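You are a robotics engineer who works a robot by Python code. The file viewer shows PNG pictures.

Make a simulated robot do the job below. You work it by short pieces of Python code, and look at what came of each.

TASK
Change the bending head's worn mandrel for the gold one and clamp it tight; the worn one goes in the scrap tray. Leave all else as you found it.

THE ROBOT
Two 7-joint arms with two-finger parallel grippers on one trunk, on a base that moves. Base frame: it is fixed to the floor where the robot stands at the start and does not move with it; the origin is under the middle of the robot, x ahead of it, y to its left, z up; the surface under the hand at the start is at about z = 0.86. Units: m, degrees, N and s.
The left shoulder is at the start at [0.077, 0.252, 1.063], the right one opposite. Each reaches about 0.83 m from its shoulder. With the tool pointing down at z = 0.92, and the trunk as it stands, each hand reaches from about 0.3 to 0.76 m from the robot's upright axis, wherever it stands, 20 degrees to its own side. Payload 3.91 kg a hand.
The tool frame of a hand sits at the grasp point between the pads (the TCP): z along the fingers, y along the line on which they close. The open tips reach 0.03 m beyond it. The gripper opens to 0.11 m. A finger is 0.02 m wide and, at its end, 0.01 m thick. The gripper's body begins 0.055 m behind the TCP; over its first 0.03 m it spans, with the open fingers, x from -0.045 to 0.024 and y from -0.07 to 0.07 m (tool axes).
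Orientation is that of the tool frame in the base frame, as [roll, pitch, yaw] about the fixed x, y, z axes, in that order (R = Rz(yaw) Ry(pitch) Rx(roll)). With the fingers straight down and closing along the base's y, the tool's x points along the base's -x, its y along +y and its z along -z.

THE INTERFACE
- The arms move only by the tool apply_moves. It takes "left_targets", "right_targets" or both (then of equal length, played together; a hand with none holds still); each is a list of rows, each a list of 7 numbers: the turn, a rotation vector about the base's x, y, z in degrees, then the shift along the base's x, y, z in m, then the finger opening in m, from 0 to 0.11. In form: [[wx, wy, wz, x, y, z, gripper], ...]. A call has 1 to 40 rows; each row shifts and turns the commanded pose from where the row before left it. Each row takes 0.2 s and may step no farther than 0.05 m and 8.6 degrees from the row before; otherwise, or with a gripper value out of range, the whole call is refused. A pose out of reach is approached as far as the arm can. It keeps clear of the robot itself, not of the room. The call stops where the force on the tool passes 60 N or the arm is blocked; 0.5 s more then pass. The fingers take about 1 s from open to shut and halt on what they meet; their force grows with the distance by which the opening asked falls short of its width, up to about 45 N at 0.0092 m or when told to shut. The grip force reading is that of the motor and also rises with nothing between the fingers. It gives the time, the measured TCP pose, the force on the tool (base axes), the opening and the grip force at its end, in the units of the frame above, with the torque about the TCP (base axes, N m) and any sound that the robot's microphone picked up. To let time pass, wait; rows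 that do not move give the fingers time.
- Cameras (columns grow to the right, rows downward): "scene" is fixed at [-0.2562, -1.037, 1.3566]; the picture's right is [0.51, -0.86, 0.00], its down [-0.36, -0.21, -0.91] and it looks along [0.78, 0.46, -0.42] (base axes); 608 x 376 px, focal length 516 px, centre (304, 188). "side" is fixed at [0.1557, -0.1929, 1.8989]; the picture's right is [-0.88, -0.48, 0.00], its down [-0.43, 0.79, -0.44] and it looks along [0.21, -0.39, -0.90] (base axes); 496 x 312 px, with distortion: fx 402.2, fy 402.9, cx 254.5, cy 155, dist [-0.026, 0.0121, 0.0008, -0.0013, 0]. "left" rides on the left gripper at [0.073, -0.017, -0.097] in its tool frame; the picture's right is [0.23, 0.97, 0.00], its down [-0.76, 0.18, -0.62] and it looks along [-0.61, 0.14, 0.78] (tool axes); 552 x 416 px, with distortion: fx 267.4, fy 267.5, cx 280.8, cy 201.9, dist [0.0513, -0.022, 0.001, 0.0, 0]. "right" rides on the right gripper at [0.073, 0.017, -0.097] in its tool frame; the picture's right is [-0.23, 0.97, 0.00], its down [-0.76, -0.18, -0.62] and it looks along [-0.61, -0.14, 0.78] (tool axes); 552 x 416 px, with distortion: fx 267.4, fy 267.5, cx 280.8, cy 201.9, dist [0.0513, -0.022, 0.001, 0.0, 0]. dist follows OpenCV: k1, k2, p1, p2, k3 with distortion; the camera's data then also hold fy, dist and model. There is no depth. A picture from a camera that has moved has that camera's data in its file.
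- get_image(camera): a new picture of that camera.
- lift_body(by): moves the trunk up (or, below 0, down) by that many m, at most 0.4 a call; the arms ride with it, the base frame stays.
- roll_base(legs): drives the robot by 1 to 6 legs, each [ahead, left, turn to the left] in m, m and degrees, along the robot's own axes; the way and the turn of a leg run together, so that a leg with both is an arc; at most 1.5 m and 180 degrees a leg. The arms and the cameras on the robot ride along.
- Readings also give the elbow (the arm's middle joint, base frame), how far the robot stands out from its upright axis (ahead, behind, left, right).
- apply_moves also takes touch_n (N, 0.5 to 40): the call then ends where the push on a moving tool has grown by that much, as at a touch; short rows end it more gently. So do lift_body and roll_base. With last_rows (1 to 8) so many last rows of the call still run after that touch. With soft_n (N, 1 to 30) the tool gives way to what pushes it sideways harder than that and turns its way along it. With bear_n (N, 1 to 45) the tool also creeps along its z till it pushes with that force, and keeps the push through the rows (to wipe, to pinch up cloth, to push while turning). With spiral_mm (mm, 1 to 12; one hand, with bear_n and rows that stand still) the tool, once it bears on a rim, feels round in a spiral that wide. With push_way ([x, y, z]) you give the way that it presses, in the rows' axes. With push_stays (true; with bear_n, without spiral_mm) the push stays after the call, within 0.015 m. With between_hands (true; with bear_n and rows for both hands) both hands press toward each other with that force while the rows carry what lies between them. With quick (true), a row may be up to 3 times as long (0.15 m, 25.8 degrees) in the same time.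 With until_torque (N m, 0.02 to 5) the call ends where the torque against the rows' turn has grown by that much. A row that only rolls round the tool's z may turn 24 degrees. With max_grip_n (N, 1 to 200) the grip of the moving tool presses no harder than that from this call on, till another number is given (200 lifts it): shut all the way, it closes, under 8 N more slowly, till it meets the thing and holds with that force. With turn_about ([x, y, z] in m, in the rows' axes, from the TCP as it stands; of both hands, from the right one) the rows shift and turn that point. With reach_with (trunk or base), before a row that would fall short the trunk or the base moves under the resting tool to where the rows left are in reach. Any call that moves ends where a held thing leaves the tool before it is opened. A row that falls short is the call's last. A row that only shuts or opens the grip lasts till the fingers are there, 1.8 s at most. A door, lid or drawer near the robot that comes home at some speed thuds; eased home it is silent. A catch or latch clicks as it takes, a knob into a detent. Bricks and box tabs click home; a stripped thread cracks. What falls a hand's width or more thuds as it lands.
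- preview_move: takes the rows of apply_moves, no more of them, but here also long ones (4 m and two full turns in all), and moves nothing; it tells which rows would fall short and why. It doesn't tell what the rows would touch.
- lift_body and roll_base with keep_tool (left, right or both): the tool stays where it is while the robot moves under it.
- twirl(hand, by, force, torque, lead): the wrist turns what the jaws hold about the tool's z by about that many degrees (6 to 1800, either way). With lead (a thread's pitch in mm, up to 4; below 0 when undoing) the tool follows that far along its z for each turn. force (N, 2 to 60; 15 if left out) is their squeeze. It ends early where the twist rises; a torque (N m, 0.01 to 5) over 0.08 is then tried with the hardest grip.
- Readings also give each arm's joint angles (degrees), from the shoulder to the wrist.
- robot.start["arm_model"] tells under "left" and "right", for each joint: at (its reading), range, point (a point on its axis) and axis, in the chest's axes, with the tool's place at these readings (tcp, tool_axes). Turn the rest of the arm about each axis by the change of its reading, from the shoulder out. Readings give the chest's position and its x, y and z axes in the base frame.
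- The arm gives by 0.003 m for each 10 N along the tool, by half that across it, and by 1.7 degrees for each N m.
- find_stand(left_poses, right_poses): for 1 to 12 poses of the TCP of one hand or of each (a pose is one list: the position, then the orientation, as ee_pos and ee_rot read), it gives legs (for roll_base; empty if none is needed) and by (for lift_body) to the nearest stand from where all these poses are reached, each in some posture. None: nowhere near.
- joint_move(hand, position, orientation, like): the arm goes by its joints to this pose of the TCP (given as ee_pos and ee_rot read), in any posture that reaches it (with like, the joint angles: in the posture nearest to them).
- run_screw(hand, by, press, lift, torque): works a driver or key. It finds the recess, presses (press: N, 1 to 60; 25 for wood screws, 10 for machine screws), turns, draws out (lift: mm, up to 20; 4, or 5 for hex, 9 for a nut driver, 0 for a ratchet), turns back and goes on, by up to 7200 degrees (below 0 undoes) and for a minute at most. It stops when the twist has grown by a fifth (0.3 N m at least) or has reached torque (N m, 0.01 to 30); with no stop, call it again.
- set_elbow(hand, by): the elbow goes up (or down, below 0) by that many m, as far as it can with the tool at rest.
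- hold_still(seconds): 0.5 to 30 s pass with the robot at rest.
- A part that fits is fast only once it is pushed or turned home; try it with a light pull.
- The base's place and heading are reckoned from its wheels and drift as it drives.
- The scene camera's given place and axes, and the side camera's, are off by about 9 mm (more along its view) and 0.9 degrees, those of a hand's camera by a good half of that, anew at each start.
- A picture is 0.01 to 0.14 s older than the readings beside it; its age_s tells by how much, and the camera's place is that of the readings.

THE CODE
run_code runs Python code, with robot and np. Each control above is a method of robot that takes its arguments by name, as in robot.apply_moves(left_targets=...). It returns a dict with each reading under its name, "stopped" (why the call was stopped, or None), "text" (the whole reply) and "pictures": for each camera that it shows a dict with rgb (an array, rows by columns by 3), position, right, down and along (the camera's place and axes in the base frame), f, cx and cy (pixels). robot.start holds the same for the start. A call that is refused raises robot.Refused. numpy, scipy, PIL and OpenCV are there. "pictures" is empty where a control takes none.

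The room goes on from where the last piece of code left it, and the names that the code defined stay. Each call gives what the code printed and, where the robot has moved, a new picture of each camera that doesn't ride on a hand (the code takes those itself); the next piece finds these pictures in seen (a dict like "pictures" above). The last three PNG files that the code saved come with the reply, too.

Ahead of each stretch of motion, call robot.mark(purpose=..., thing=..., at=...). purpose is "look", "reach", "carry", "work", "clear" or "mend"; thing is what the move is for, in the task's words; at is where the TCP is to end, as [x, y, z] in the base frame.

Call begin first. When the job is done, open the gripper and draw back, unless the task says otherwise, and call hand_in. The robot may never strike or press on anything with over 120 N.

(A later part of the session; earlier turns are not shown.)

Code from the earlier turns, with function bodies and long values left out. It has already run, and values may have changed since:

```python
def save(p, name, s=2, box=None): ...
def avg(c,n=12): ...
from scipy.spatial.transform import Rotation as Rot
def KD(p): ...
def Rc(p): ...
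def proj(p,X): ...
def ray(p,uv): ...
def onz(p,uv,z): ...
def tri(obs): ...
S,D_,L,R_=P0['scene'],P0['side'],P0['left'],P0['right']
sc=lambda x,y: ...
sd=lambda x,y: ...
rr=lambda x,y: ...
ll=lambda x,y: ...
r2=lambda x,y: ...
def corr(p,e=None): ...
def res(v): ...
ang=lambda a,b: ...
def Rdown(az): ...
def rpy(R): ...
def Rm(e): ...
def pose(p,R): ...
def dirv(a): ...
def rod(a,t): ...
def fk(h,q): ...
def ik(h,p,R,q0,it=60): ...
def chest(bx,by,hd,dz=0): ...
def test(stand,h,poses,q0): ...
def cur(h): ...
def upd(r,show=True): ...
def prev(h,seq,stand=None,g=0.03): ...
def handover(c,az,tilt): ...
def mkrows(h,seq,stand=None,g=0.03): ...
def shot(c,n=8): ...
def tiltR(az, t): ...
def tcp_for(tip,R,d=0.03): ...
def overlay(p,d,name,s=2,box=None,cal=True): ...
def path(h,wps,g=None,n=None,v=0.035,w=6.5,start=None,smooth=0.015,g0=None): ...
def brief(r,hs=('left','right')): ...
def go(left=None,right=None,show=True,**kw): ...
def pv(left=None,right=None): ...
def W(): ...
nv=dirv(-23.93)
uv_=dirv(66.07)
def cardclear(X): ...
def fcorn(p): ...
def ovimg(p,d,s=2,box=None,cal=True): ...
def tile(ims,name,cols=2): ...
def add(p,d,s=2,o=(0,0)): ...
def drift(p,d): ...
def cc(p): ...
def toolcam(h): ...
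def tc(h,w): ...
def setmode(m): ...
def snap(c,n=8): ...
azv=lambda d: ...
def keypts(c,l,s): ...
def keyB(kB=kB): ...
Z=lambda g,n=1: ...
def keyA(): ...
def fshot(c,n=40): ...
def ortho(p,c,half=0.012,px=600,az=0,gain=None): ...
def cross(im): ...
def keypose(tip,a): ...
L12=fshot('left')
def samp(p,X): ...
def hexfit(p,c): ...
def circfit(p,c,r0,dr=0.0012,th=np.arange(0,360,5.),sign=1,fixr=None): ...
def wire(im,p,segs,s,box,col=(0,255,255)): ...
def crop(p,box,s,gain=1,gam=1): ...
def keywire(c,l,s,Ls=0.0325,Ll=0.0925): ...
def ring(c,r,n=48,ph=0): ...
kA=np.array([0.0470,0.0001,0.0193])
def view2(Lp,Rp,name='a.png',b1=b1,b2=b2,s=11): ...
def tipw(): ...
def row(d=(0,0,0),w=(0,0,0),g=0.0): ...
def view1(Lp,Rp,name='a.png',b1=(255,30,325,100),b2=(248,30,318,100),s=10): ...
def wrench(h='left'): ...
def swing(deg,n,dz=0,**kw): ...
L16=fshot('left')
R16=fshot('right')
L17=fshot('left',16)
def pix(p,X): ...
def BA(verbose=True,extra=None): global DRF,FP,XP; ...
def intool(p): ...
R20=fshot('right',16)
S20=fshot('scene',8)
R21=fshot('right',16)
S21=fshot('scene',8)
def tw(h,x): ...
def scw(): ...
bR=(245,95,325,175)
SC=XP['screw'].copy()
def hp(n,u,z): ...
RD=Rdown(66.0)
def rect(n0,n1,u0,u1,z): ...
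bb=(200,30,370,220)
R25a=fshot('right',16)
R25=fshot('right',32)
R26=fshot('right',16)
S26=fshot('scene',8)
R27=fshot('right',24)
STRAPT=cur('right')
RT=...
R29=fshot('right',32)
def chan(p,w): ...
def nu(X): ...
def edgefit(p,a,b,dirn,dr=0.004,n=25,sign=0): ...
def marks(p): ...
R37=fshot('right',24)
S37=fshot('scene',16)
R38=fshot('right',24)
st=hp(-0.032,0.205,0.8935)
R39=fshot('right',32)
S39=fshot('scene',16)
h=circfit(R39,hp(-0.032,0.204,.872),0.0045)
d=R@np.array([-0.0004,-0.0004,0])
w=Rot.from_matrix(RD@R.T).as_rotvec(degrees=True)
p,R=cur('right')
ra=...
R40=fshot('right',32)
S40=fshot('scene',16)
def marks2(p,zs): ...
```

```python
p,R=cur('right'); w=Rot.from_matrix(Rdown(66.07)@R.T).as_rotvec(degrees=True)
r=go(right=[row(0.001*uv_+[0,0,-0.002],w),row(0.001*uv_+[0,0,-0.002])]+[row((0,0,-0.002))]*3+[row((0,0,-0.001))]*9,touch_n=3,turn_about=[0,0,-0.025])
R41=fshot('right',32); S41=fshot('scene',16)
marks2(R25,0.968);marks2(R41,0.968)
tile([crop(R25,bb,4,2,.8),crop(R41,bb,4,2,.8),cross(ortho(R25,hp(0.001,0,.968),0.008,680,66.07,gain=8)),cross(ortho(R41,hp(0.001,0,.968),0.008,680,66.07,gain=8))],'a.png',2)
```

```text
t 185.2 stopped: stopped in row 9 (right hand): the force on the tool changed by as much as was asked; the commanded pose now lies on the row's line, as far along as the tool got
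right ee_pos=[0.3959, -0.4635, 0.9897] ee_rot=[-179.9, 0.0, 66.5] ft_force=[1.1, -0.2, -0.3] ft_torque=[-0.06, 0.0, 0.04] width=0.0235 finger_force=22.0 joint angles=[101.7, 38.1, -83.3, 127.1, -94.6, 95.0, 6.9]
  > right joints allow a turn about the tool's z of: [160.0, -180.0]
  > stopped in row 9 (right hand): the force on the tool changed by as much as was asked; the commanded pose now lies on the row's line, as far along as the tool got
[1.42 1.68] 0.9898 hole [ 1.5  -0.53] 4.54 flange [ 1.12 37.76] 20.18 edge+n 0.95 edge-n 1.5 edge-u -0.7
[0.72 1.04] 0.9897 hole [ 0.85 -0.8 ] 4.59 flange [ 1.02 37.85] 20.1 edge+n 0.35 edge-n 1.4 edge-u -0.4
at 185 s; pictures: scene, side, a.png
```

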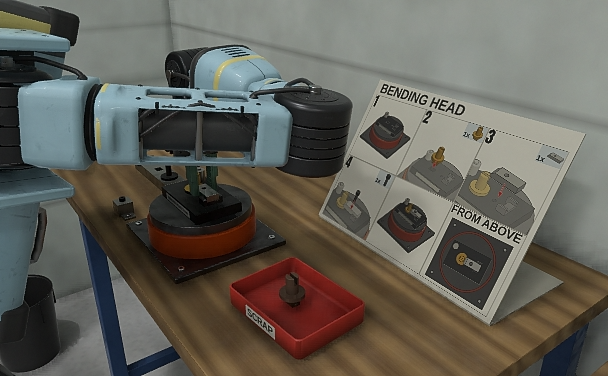

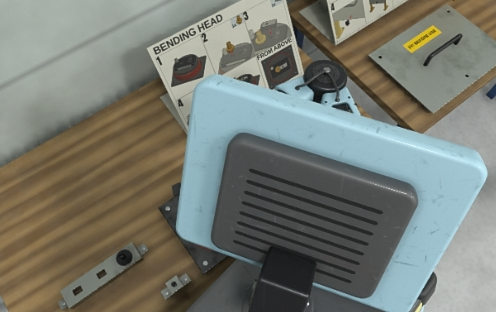

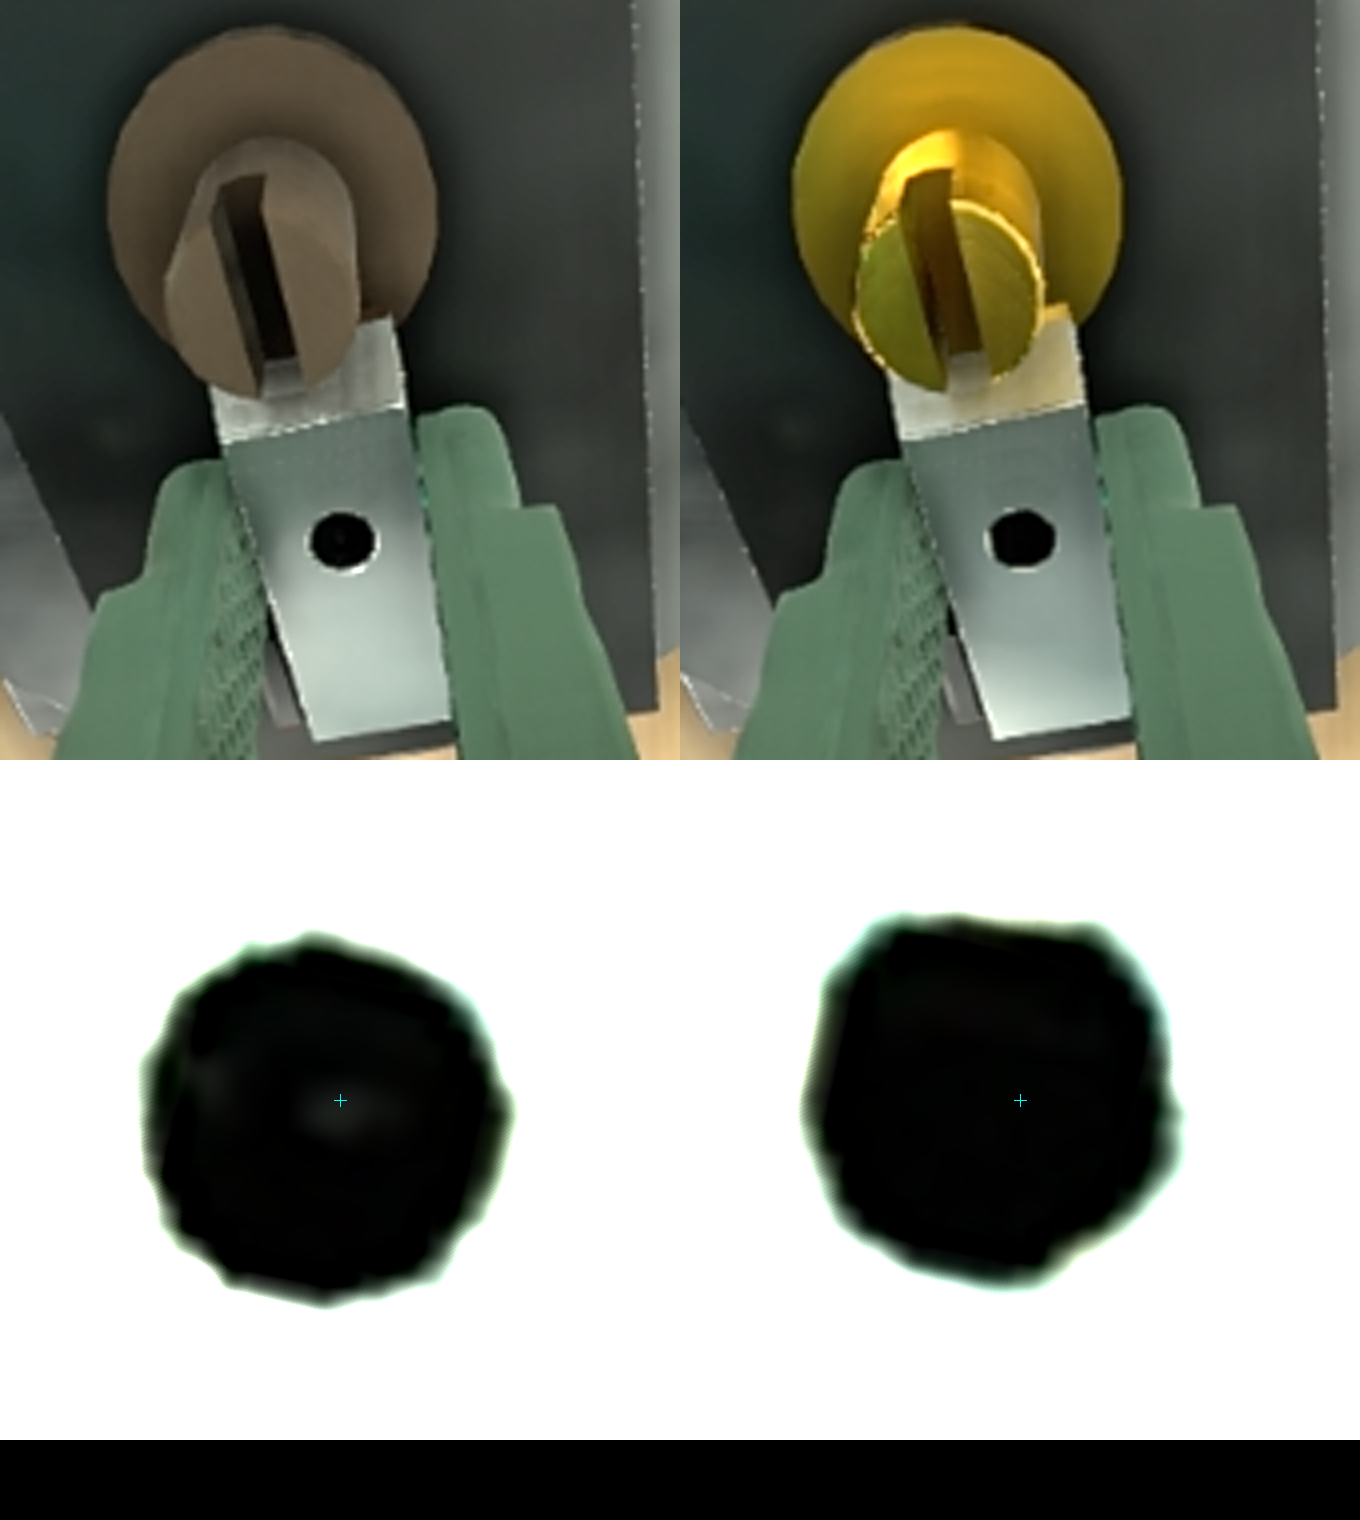

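```python
go(right=[row(0.0006*uv_),row(g=0.034)],show=False)
R42=fshot('right',32); marks2(R42,0.968); marks2(R25a,0.968)
robot.mark(purpose="reach",thing="clamp screw",at=[0.3965,-0.2378,0.9195])
p,R=cur('right'); pk2=np.array([0.3965,-0.2378,0.9185])
ra=path('right',[(p+[0,0,0.055],RD),([pk2[0],pk2[1]-0.035,1.045],None),(pk2+[0,0,0.07],None),(pk2+[0,0,0.018],RD)],g=0.034,smooth=0.012)
for i in range(5,len(ra)): ra[i][6]=0.024
if pv(right=ra): go(right=ra)
R43=fshot('right',32)
h=circfit(R43,[0.3965,-0.2378,0.8965],0.0064,dr=0.002,th=np.arange(150,345,5.)); h=circfit(R43,h[0],0.0064,th=np.arange(150,345,5.)); p,R=cur('right'); print(h,R.T@(h[0]-p))
tile([crop(R42,bb,4,2,.8),cross(ortho(R43,h[0],0.02,680,66.07,gain=2))],'a.png',2)
```

```text
[0.72 1.04] 0.9897 hole [ 0.87 -0.67] 4.61 flange [ 1.06 37.8 ] 20.09 edge+n 0.4 edge-n 1.5 edge-u -0.7
[1.51 1.72] 0.9898 hole [ 1.23 -0.5 ] 4.64 flange [ 1.14 37.8 ] 20.19 edge+n 0.95 edge-n 1.4 edge-u -3.45
every row is in reach
t 189.1 stopped: None
right ee_pos=[0.3959, -0.2367, 0.937] ee_rot=[-179.8, 0.2, 66.0] ft_force=[0.6, 0.1, 0.1] ft_torque=[-0.01, -0.01, 0.02] width=0.0239 finger_force=0.1 joint angles=[100.1, -2.2, -93.7, 105.5, -100.4, 89.7, 27.1]
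  > right joints allow a turn about the tool's z of: [150.0, -200.0]
(array([ 0.3966, -0.2387,  0.8965]), np.float64(0.00639766694910794), np.float64(0.09752900473619408)) [-0.0014  0.0016  0.0405]
at 189 s; pictures: scene, side, a.png
```

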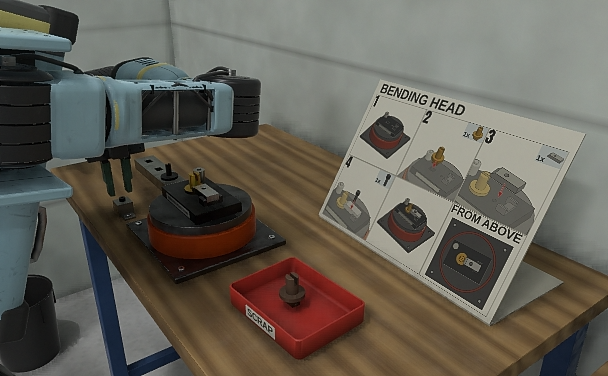

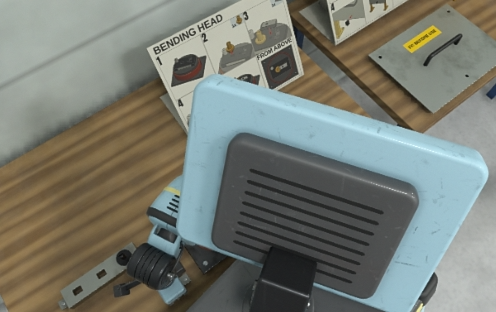

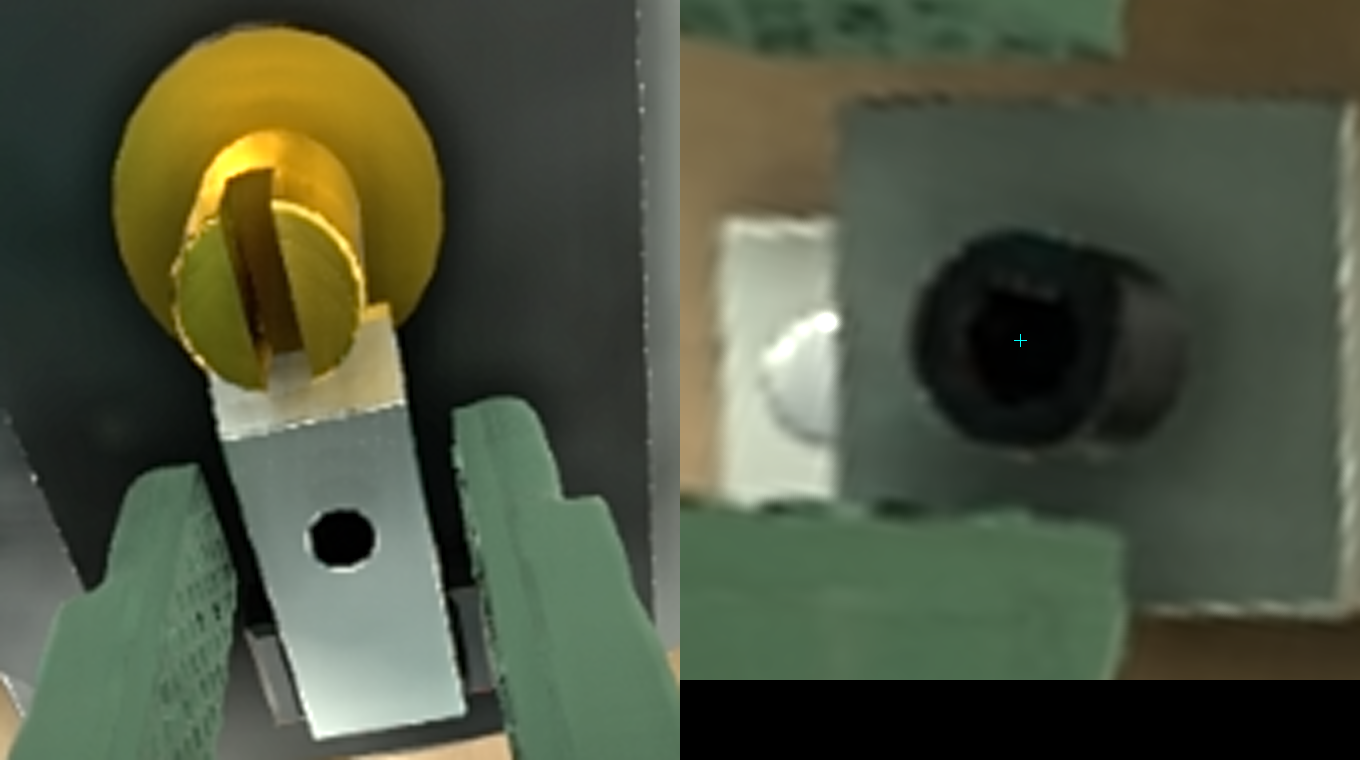

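```python
p,R=cur('right'); d=R@np.array([-0.0014,0.0016,0]); d[2]=0; w=Rot.from_matrix(RD@R.T).as_rotvec(degrees=True)
go(right=[row(d+[0,0,-0.004],w,g=0.021),row((0,0,-0.007),g=0.021),row((0,0,-0.0048),g=0.021),row((0,0,-0.002),g=0.021)],show=False,turn_about=[0,0,-0.04])
go(right=Z(0.0,2),max_grip_n=20)
robot.mark(purpose="carry",thing="clamp screw",at=list(map(float,hp(0,0,1.006))))
r=go(right=[row((0,0,0.003))]+[row((0,0,0.005))]*5,touch_n=5)
p,R=cur('right')
ra=path('right',[(p+[0,0,0.05],RD),([p[0],p[1]-0.02,1.07],None),(hp(0,0.005,1.07),None),(hp(0.0005,-0.0005,1.05),None),(hp(0.0005,-0.0005,1.031),RD)],g=0.0,smooth=0.012)
if not r['stopped'] and pv(right=ra): go(right=ra+Z(0.0,1))
R44=fshot('right',32); S44=fshot('scene',16)
tile([wire(crop(R21,bR,9,2,.8),intool(R21),[ring([0,0,.055],.004),ring([0,0,.022],.0064)],9,bR),wire(crop(R44,bR,9,2,.8),R44,scw()+[ring(hp(0.0005,-0.0005,.968),.0045)],9,bR),crop(S21,(170,150,235,215),11,1.5,.7),crop(S44,(170,150,235,215),11,1.5,.7)],'a.png',2)
```

```text
t 191.4 stopped: None
right ee_pos=[0.3972, -0.2399, 0.9193] ee_rot=[180.0, -0.1, 65.9] ft_force=[-0.6, 0.1, 0.5] ft_torque=[-0.03, 0.01, 0.0] width=0.0117 finger_force=17.8 joint angles=[98.8, -1.6, -95.4, 105.4, -102.6, 88.1, 26.7]
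  > left_mean force: [-0.17, 0.08, -0.03]
  > right_mean force: [-0.13, -0.12, -0.2]
  > right joints allow a turn about the tool's z of: [150.0, -200.0]
t 193.1 stopped: None
right ee_pos=[0.3977, -0.2386, 0.9471] ee_rot=[180.0, -0.1, 65.9] ft_force=[0.6, 0.0, 0.0] ft_torque=[0.01, -0.02, -0.03] width=0.0117 finger_force=17.6 joint angles=[101.0, -1.7, -92.6, 106.5, -99.7, 90.3, 27.4]
  > right joints allow a turn about the tool's z of: [150.0, -200.0]
every row is in reach
t 196.1 stopped: None
right ee_pos=[0.3953, -0.4669, 1.0297] ee_rot=[-179.9, 0.2, 66.0] ft_force=[0.6, -0.6, -0.8] ft_torque=[0.01, -0.03, 0.0] width=0.0117 finger_force=17.2 joint angles=[107.7, 38.3, -82.1, 126.9, -87.6, 96.4, 7.6]
  > right joints allow a turn about the tool's z of: [160.0, -180.0]
at 196 s; pictures: scene, side, a.png
```

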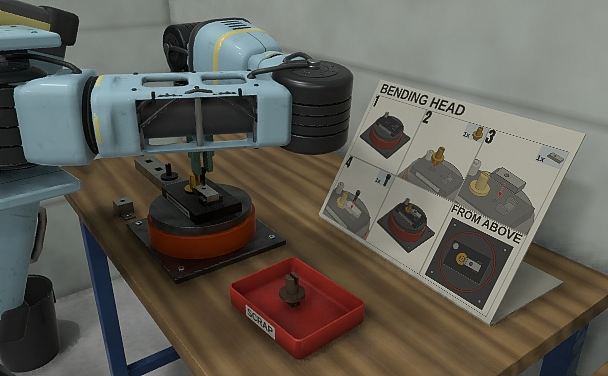

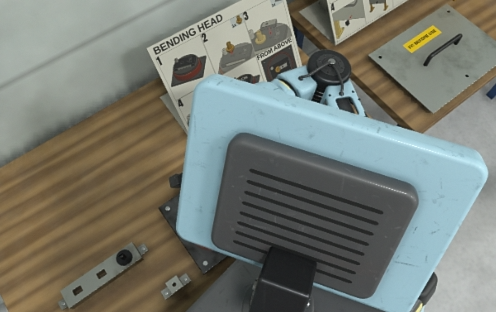

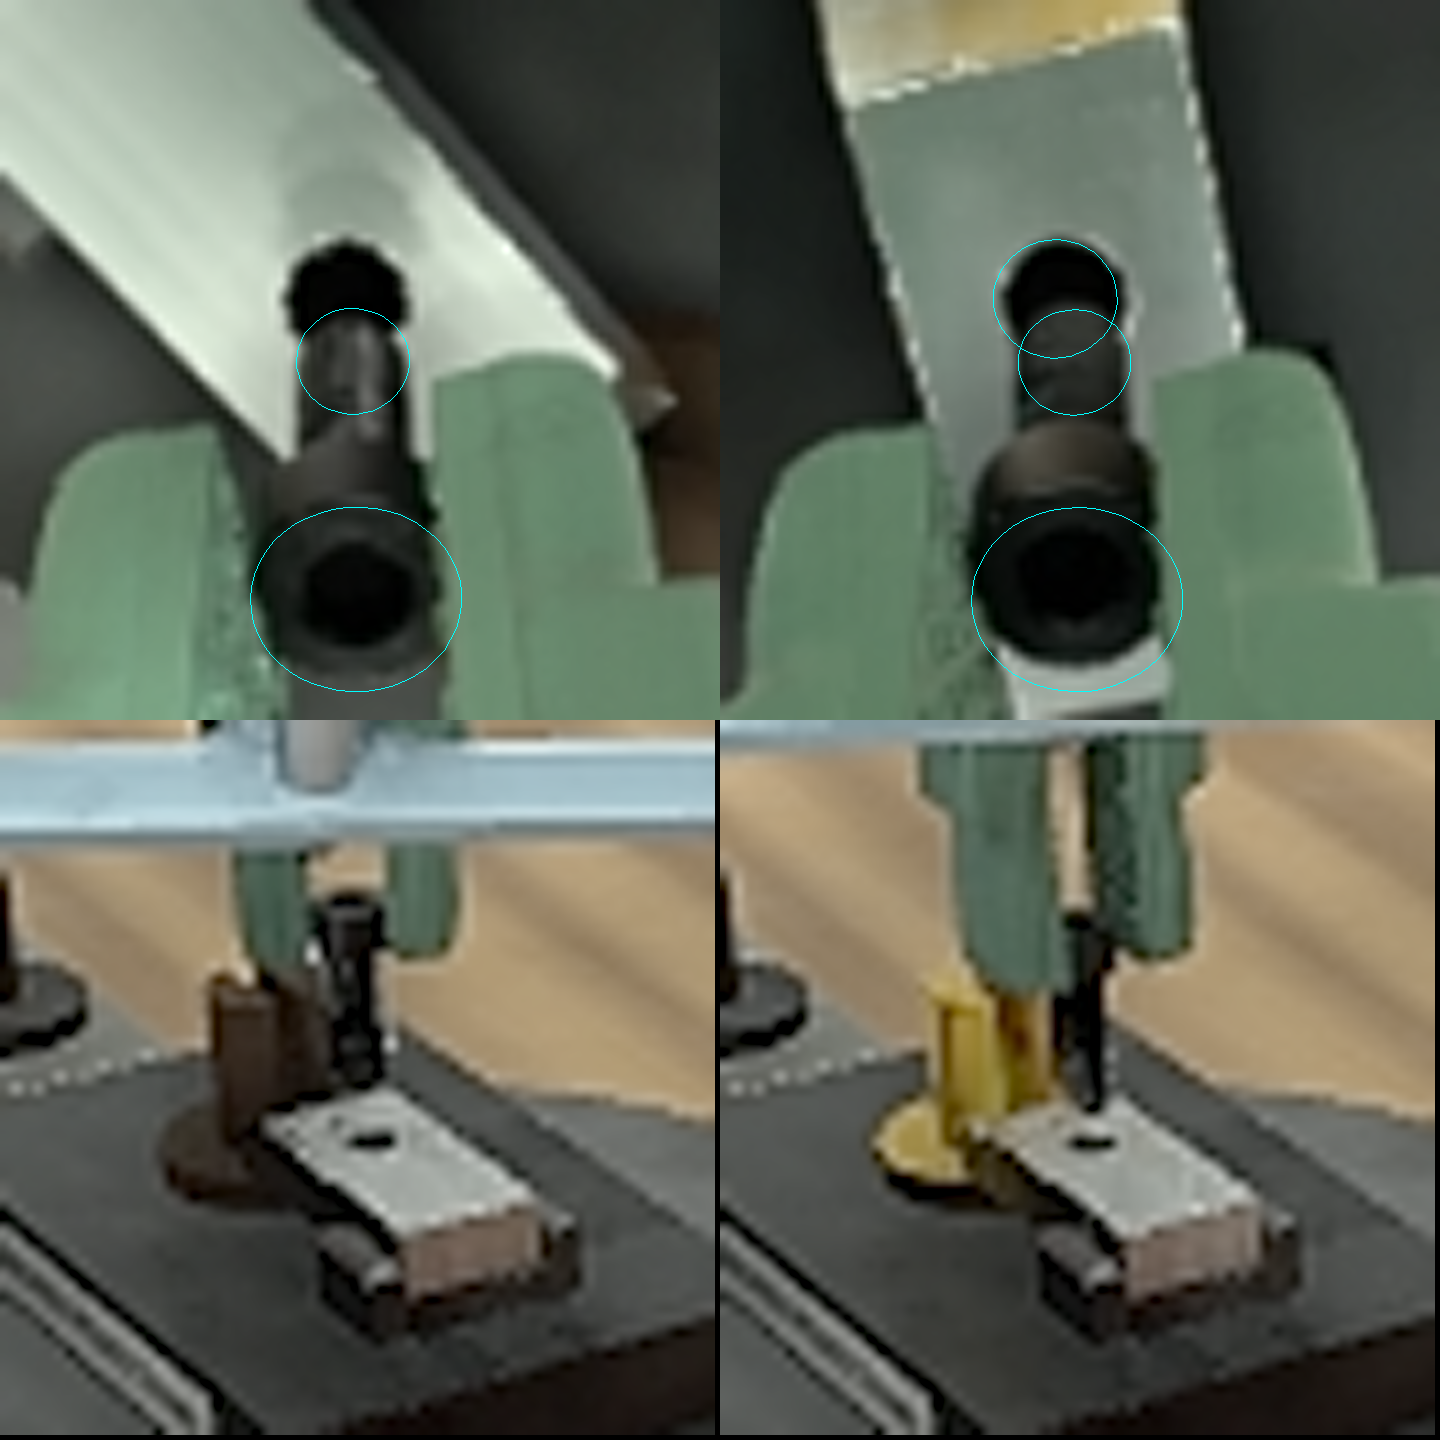

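```python
q=cc(intool(R44))
hh=circfit(intool(R44),onz(q,(245+346/9,95+298/9),0.062),0.0045,th=np.arange(-100,101,5.),fixr=0.00455); hT=hh[0]
tT=onz(q,(245+348/9,95+357/9),0.0557); print(hh,tT,onz(q,(245+352/9,95+577/9),0.0227))
d=cur('right')[1]@(hT-tT); d[2]=0; print(d)
r=go(right=[row(d+[0,0,-0.002]),row((0,0,-0.0015))]+[row((0,0,-0.001))]*5+[row((0,0,-0.0025))]*5+[row((0,0,-0.001))]*10,touch_n=3)
R45=fshot('right',24); S45=fshot('scene',16); marks2(R45,0.968)
tile([crop(R20,bR,9,2,.8),crop(R45,bR,9,2,.8),crop(S20,(170,150,235,215),11,1.5,.7),crop(S45,(170,150,235,215),11,1.5,.7)],'a.png',2)
```

```text
(array([ 0.0015, -0.0003,  0.062 ]), np.float64(0.0045), np.float64(0.09839711629692348)) [ 0.0001 -0.0003  0.0557] [0.0013 0.     0.0227]
[0.0006 0.0012 0.    ]
t 200.3 stopped: stopped in row 19 (right hand): the force on the tool changed by as much as was asked; the commanded pose now lies on the row's line, as far along as the tool got
right ee_pos=[0.3957, -0.4637, 1.0059] ee_rot=[-180.0, 0.2, 66.0] ft_force=[0.7, 0.8, -0.6] ft_torque=[0.01, 0.08, -0.01] width=0.0117 finger_force=17.5 joint angles=[105.0, 38.2, -84.0, 127.1, -91.5, 94.9, 7.7]
  > right joints allow a turn about the tool's z of: [160.0, -180.0]
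  > stopped in row 19 (right hand): the force on the tool changed by as much as was asked; the commanded pose now lies on the row's line, as far along as the tool got
[0.62 0.77] 1.0059 hole [1.38 0.29] 4.71 flange [ 0.92 38.65] 20.15 edge+n 0.35 edge-n 1.1 edge-u 0.45
at 200 s; pictures: scene, side, a.png
```

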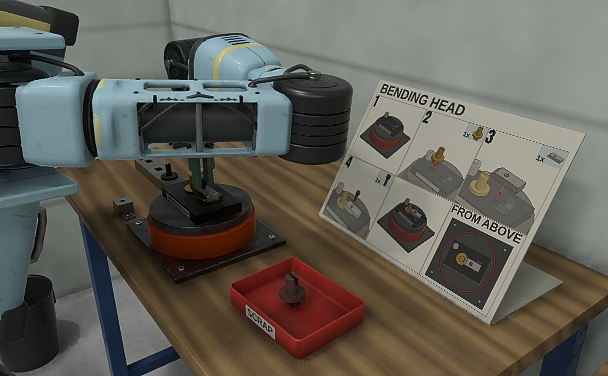

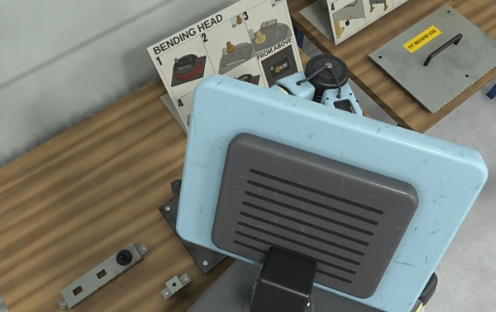

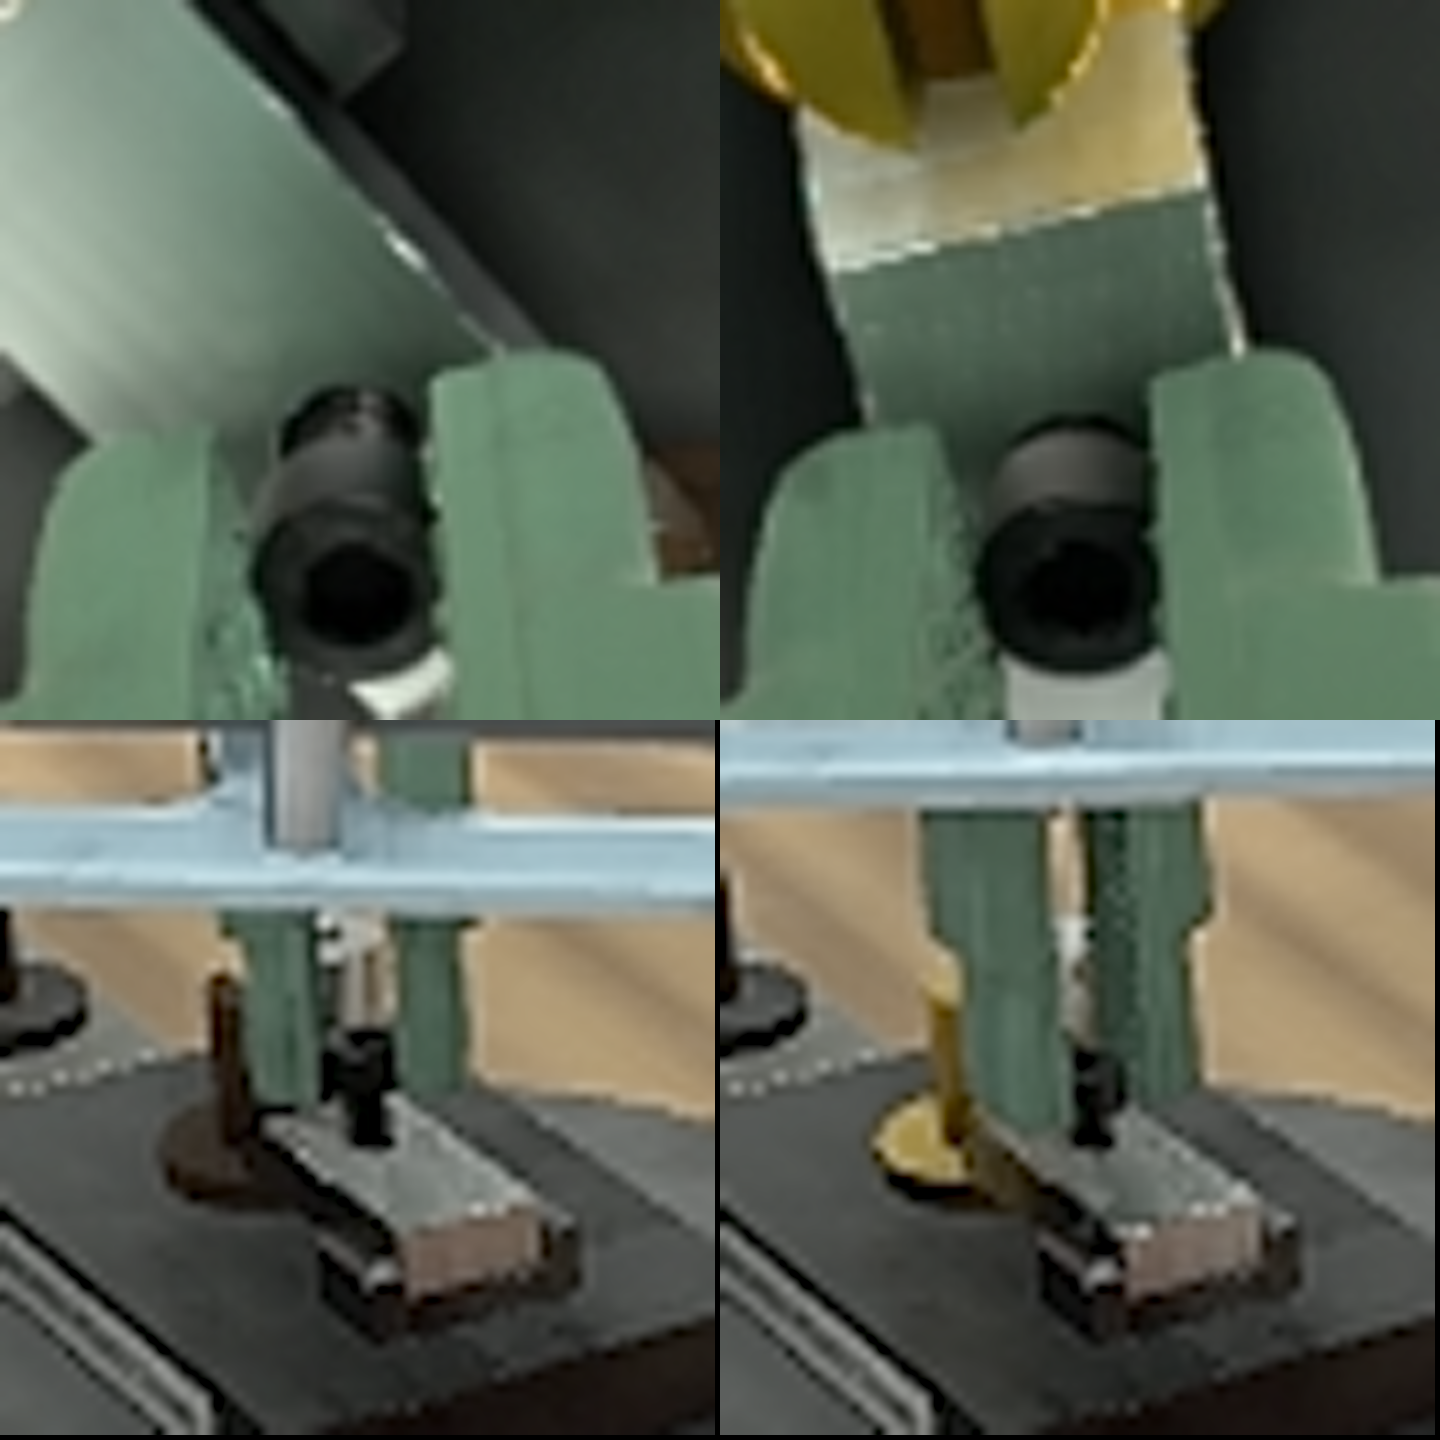

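```python
robot.mark(purpose="work",thing="clamp screw",at=list(map(float,hp(0,0,0.9995))))
r=go(right=[row(w=(0,0,-8))]+[row(w=(0,0,-20))]*7,bear_n=4,until_torque=0.15)
r=upd(robot.twirl(hand='right',by=640,force=15,lead=1.25),False); brief(r,['right'])
R46=fshot('right',24); S46=fshot('scene',16)
tile([crop(R46,bR,9,2,.8),crop(S46,(170,150,235,215),11,1.5,.7)],'a.png',2)
```

```text
t 202.6 stopped: None
right ee_pos=[0.3953, -0.464, 1.0045] ee_rot=[-179.8, 0.0, -82.3] ft_force=[-3.1, -1.4, 5.9] ft_torque=[-0.04, 0.11, 0.0] width=0.0117 finger_force=17.3 joint angles=[100.2, 37.8, -78.9, 127.3, -93.7, 98.7, 155.6]
  > right joints allow a turn about the tool's z of: [10.0, -320.0]
t 231.4 stopped: None
right ee_pos=[0.3968, -0.4646, 1.0022] ee_rot=[179.7, -0.6, -2.7] ft_force=[-0.4, 0.3, 0.8] ft_torque=[-0.01, 0.02, 0.0] width=0.02 finger_force=0.0 joint angles=[86.2, 34.1, -64.3, 127.6, -100.0, 110.9, 74.5]
  > left_mean force: [-0.1, -0.06, -0.2]
  > right_mean force: [0.13, -0.38, -0.17]
  > fingers rolled: 640.0
  > strokes: 5
at 231 s; pictures: scene, side, a.png
```

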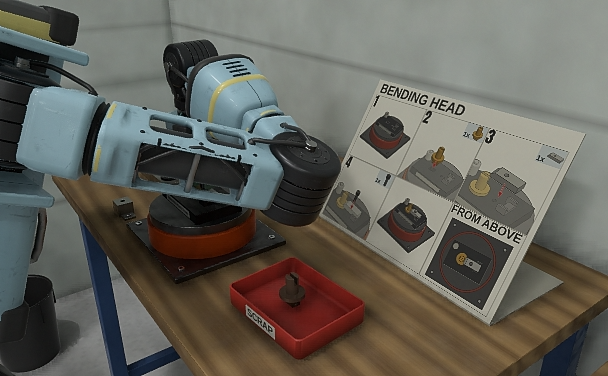

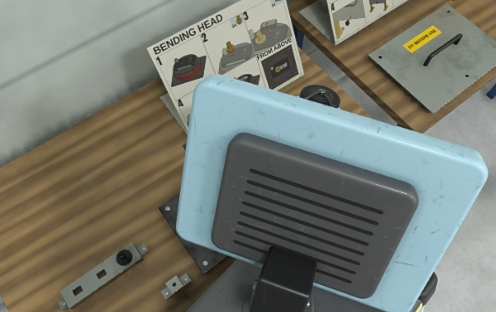

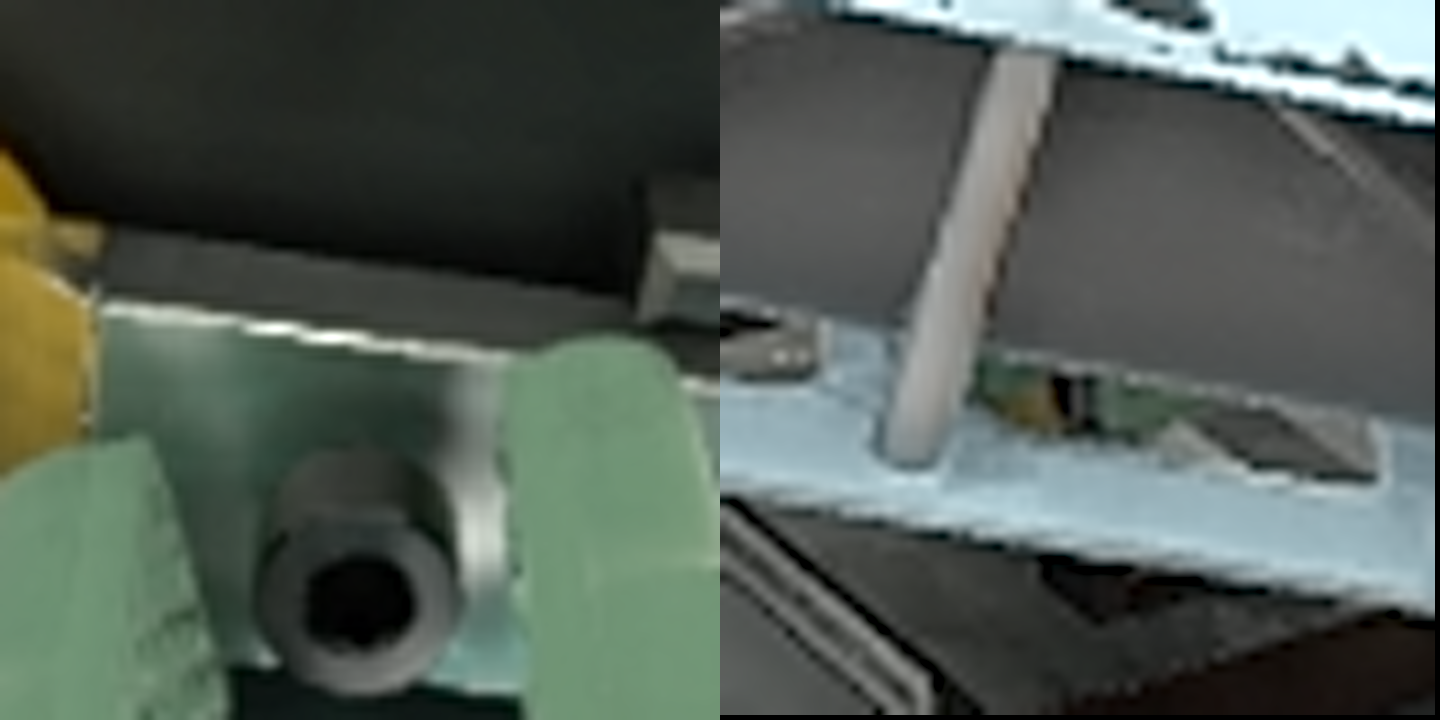

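```python
go(right=[row((0,0,0.0015),g=0.02)],show=False)
r=upd(robot.twirl(hand='right',by=1500,force=15,lead=1.25),False); brief(r,['right'])
R47=fshot('right',32)
h=circfit(R47,hp(0,0,.9761),0.0064,dr=0.002); print(nu(h[0]),h[1:]); print(hexfit(R47,h[0]))
tile([crop(R47,bb,4,2,.8),cross(ortho(R47,hp(0,0,.9761),0.012,680,0,gain=3))],'a.png',2)
```

```text
t 288.9 stopped: it turns too hard, or the strokes slip, at about 0.21 N m
right ee_pos=[0.3951, -0.4641, 1.0008] ee_rot=[179.7, 0.4, 87.7] ft_force=[0.7, 0.4, -0.5] ft_torque=[-0.01, 0.01, 0.03] width=0.0202 finger_force=0.0 joint angles=[88.5, 35.1, -67.5, 127.4, -99.2, 108.4, -15.5]
  > left_mean force: [-0.01, -0.08, 0.16]
  > right_mean force: [0.12, 0.3, 0.1]
  > fingers rolled: 1036.0
  > strokes: 10
  > stopped: it turns too hard, or the strokes slip, at about 0.21 N m
[0.32 0.17] (np.float64(0.006392643703842259), np.float64(0.4215414664345254))
(array([ 0.3952, -0.4641,  0.9761]), np.float64(0.0035487500000000007), np.float64(32.62641298363661), np.float64(6.630850617820185e-05))
at 289 s; pictures: scene, side, a.png
```

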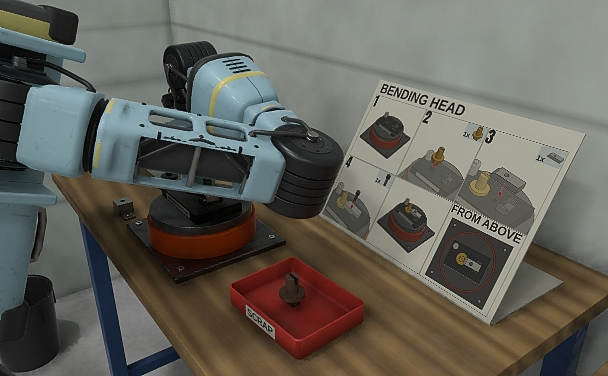

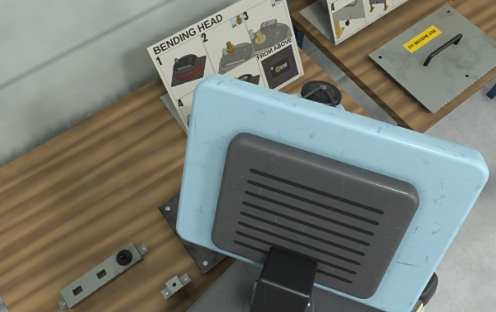

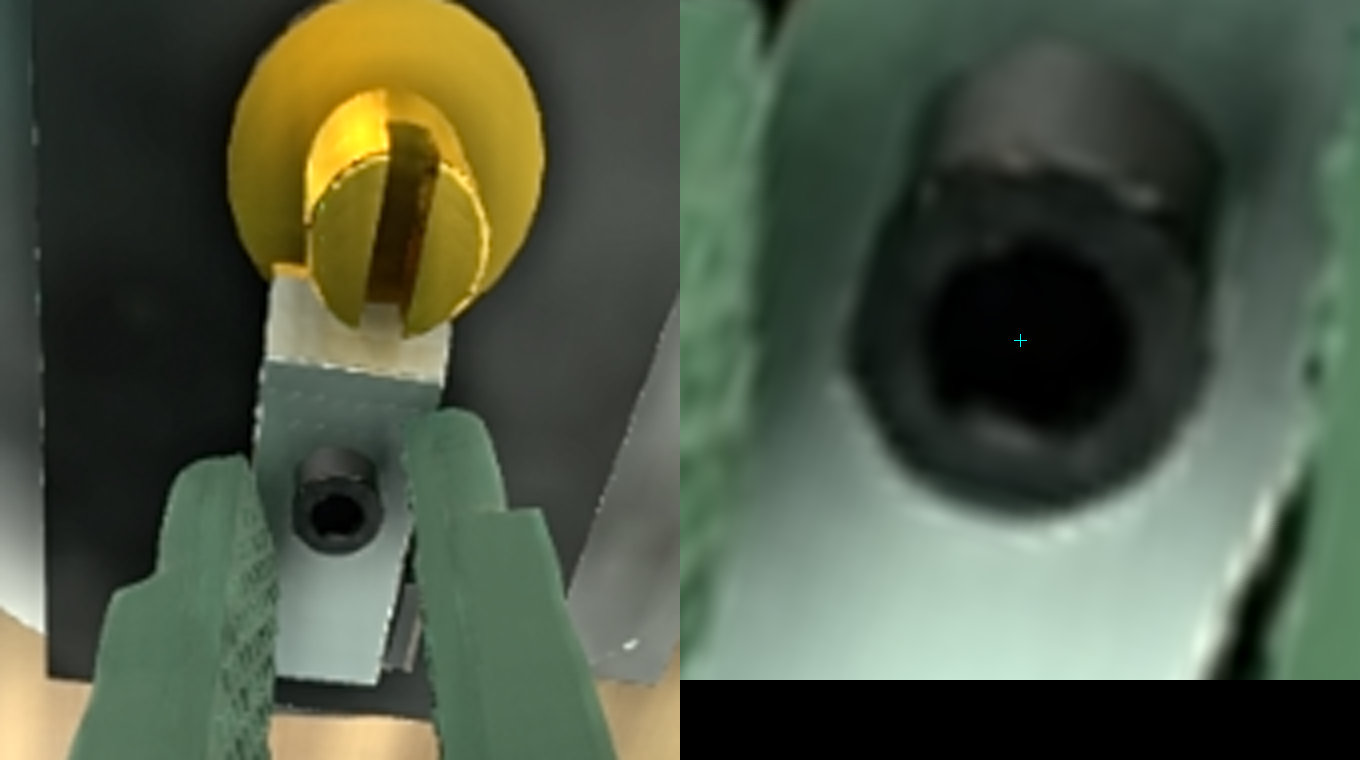

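```python
sL=np.array([0.3947,-0.4642,0.9765])
a0=407
P,Q=keypose(sL+0.014*dirv(a0+90)+[0,0,0.012],a0)
robot.mark(purpose="carry",thing="hex key",at=list(map(float,keypose(sL,a0)[0])))
p,R=cur('right'); Rw=tiltR(70,62); pw=SC-0.13*dirv(70)+[0,0,0.05]
ra=path('right',[(p+[0,0,0.04],R),(pw+[0.01,0.03,0.02],None),(pw,Rw)],g=0.022,n=14)
ra=ra+Z(0.022,8)
la=Z(0.0,3)+path('left',[([0.45,-0.2,1.10],None),(P+[0.0,0.025,0.045],Q),(P,Q)],g=0.0,n=19)
if pv(la,ra): go(la,ra)
L48=fshot('left');R48=fshot('right')
print(hexfit(L48,sL),circfit(L48,sL,0.0064),tipw())
tile([cross(ortho(L48,sL,gain=4)),wire(crop(L48,(240,25,320,100),8,2,.7),L48,keywire(*keyA()),8,(240,25,320,100)),crop(R48,(220,0,340,120),5,1.5,.8),crop(L48,(180,0,380,200),3,2,.8)],'a.png',2)
```

```text
every row is in reach
t 293.7 stopped: None
left ee_pos=[0.4174, -0.4207, 1.0387] ee_rot=[180.0, -0.1, -132.8] ft_force=[-1.0, 0.9, 0.0] ft_torque=[-0.03, 0.01, -0.02] width=0.0045 finger_force=45.2 joint angles=[109.9, 0.6, -83.5, 97.5, 90.5, -96.4, 159.2]
right ee_pos=[0.3497, -0.5864, 1.0245] ee_rot=[179.5, -61.7, 70.6] ft_force=[-0.6, -0.3, 0.6] ft_torque=[-0.03, -0.02, -0.02] width=0.0202 finger_force=0.1 joint angles=[55.1, 89.0, -49.6, 125.7, -37.4, 47.4, -79.7]
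  > left joints allow a turn about the tool's z of: [330.0, -10.0]
  > right joints allow a turn about the tool's z of: [250.0, -90.0]
(array([ 0.3948, -0.4653,  0.9765]), np.float64(0.00319375), np.float64(33.97329635148131), np.float64(8.55259399226314e-05)) (array([ 0.3949, -0.465 ,  0.9765]), np.float64(0.006376799242512754), np.float64(0.07989256793081351)) [ 0.3853 -0.4552  0.987 ]
at 294 s; pictures: scene, side, a.png
```

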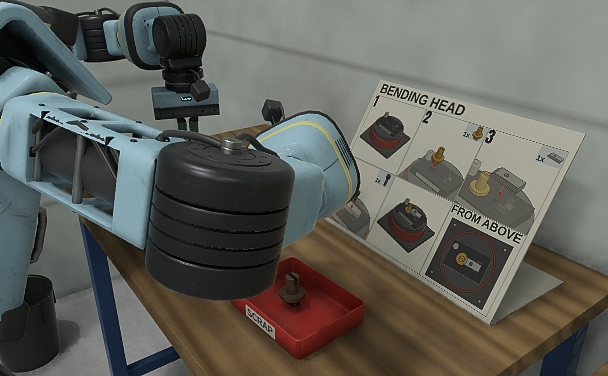

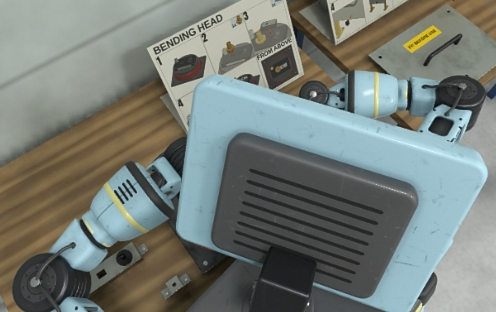

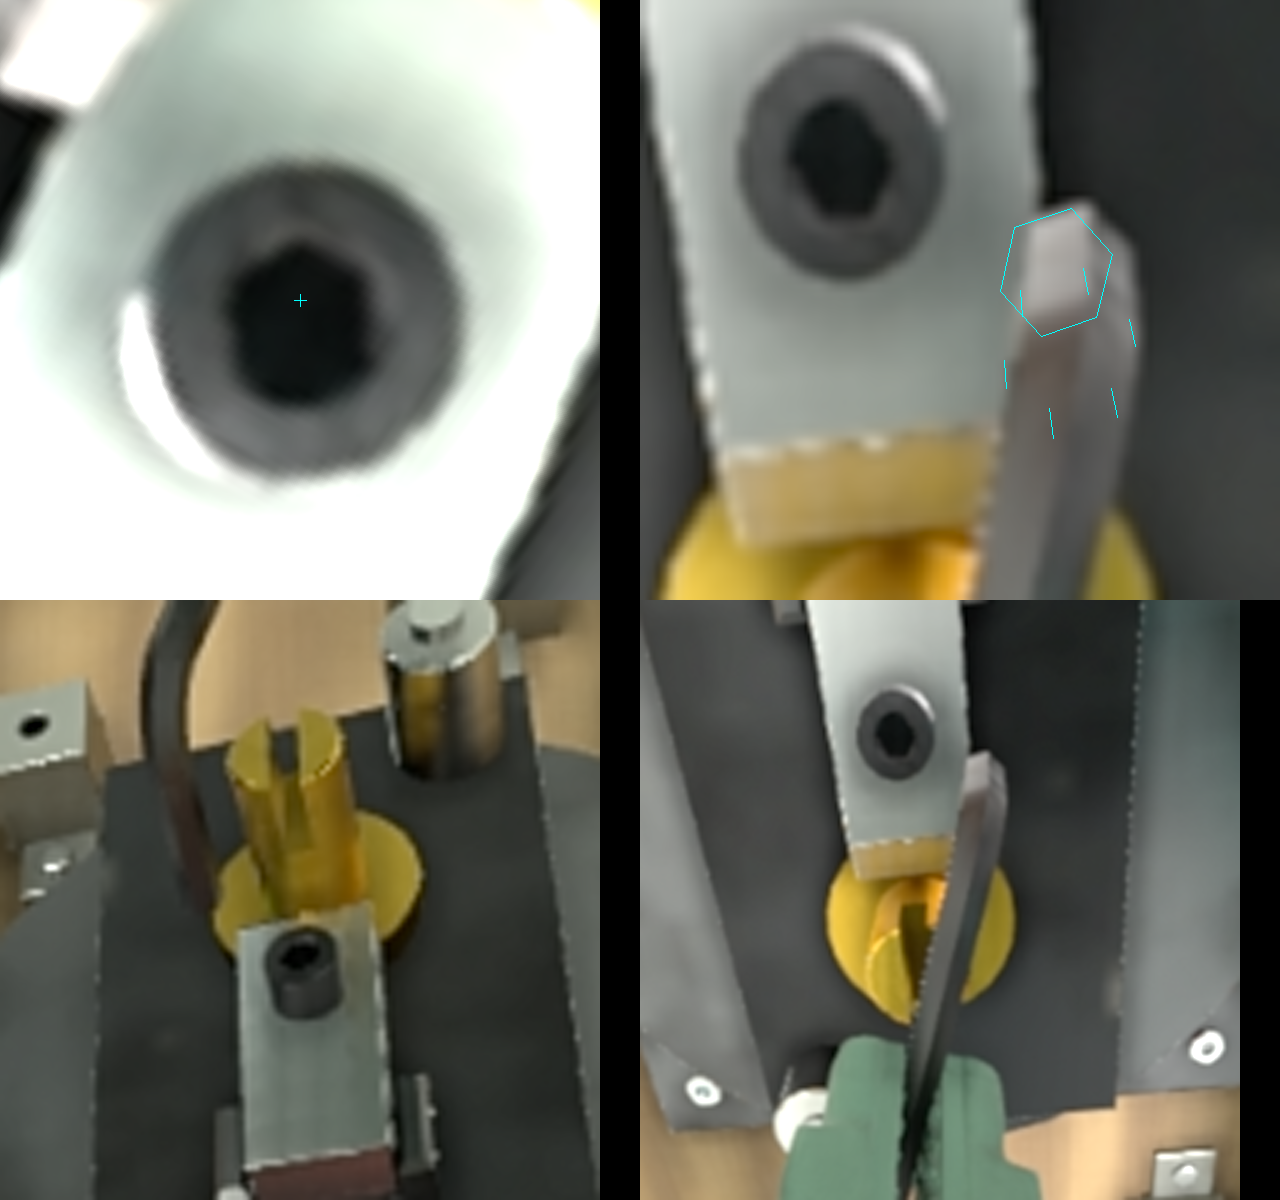

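```python
bk=(245,35,315,175)
def kw_tool(c,l=(-1,0,0),s=(0,0,1)): return keywire(np.array(c),np.array(l,float),np.array(s,float))
tile([wire(crop(p,bk,7,g,.7),intool(p),kw_tool(kA),7,bk) for p,g in((L12,2),(L17,1.3),(L48,2))],'a.png',3)
b4=(235,0,305,90)
tile([wire(crop(R48,b4,10,2,.8),R48,keywire(*keyA())+[ring(SC,.0064)],10,b4),wire(crop(R16,(255,0,325,90),10,2,.8),R16,keywire(L16['tcp']+L16['R']@kA,-L16['R'][:,0],L16['R'][:,2])+[ring(SC,.0064)],10,(255,0,325,90))],'b.png',2)
```

```text
at 294 s; pictures: a.png, b.png
```

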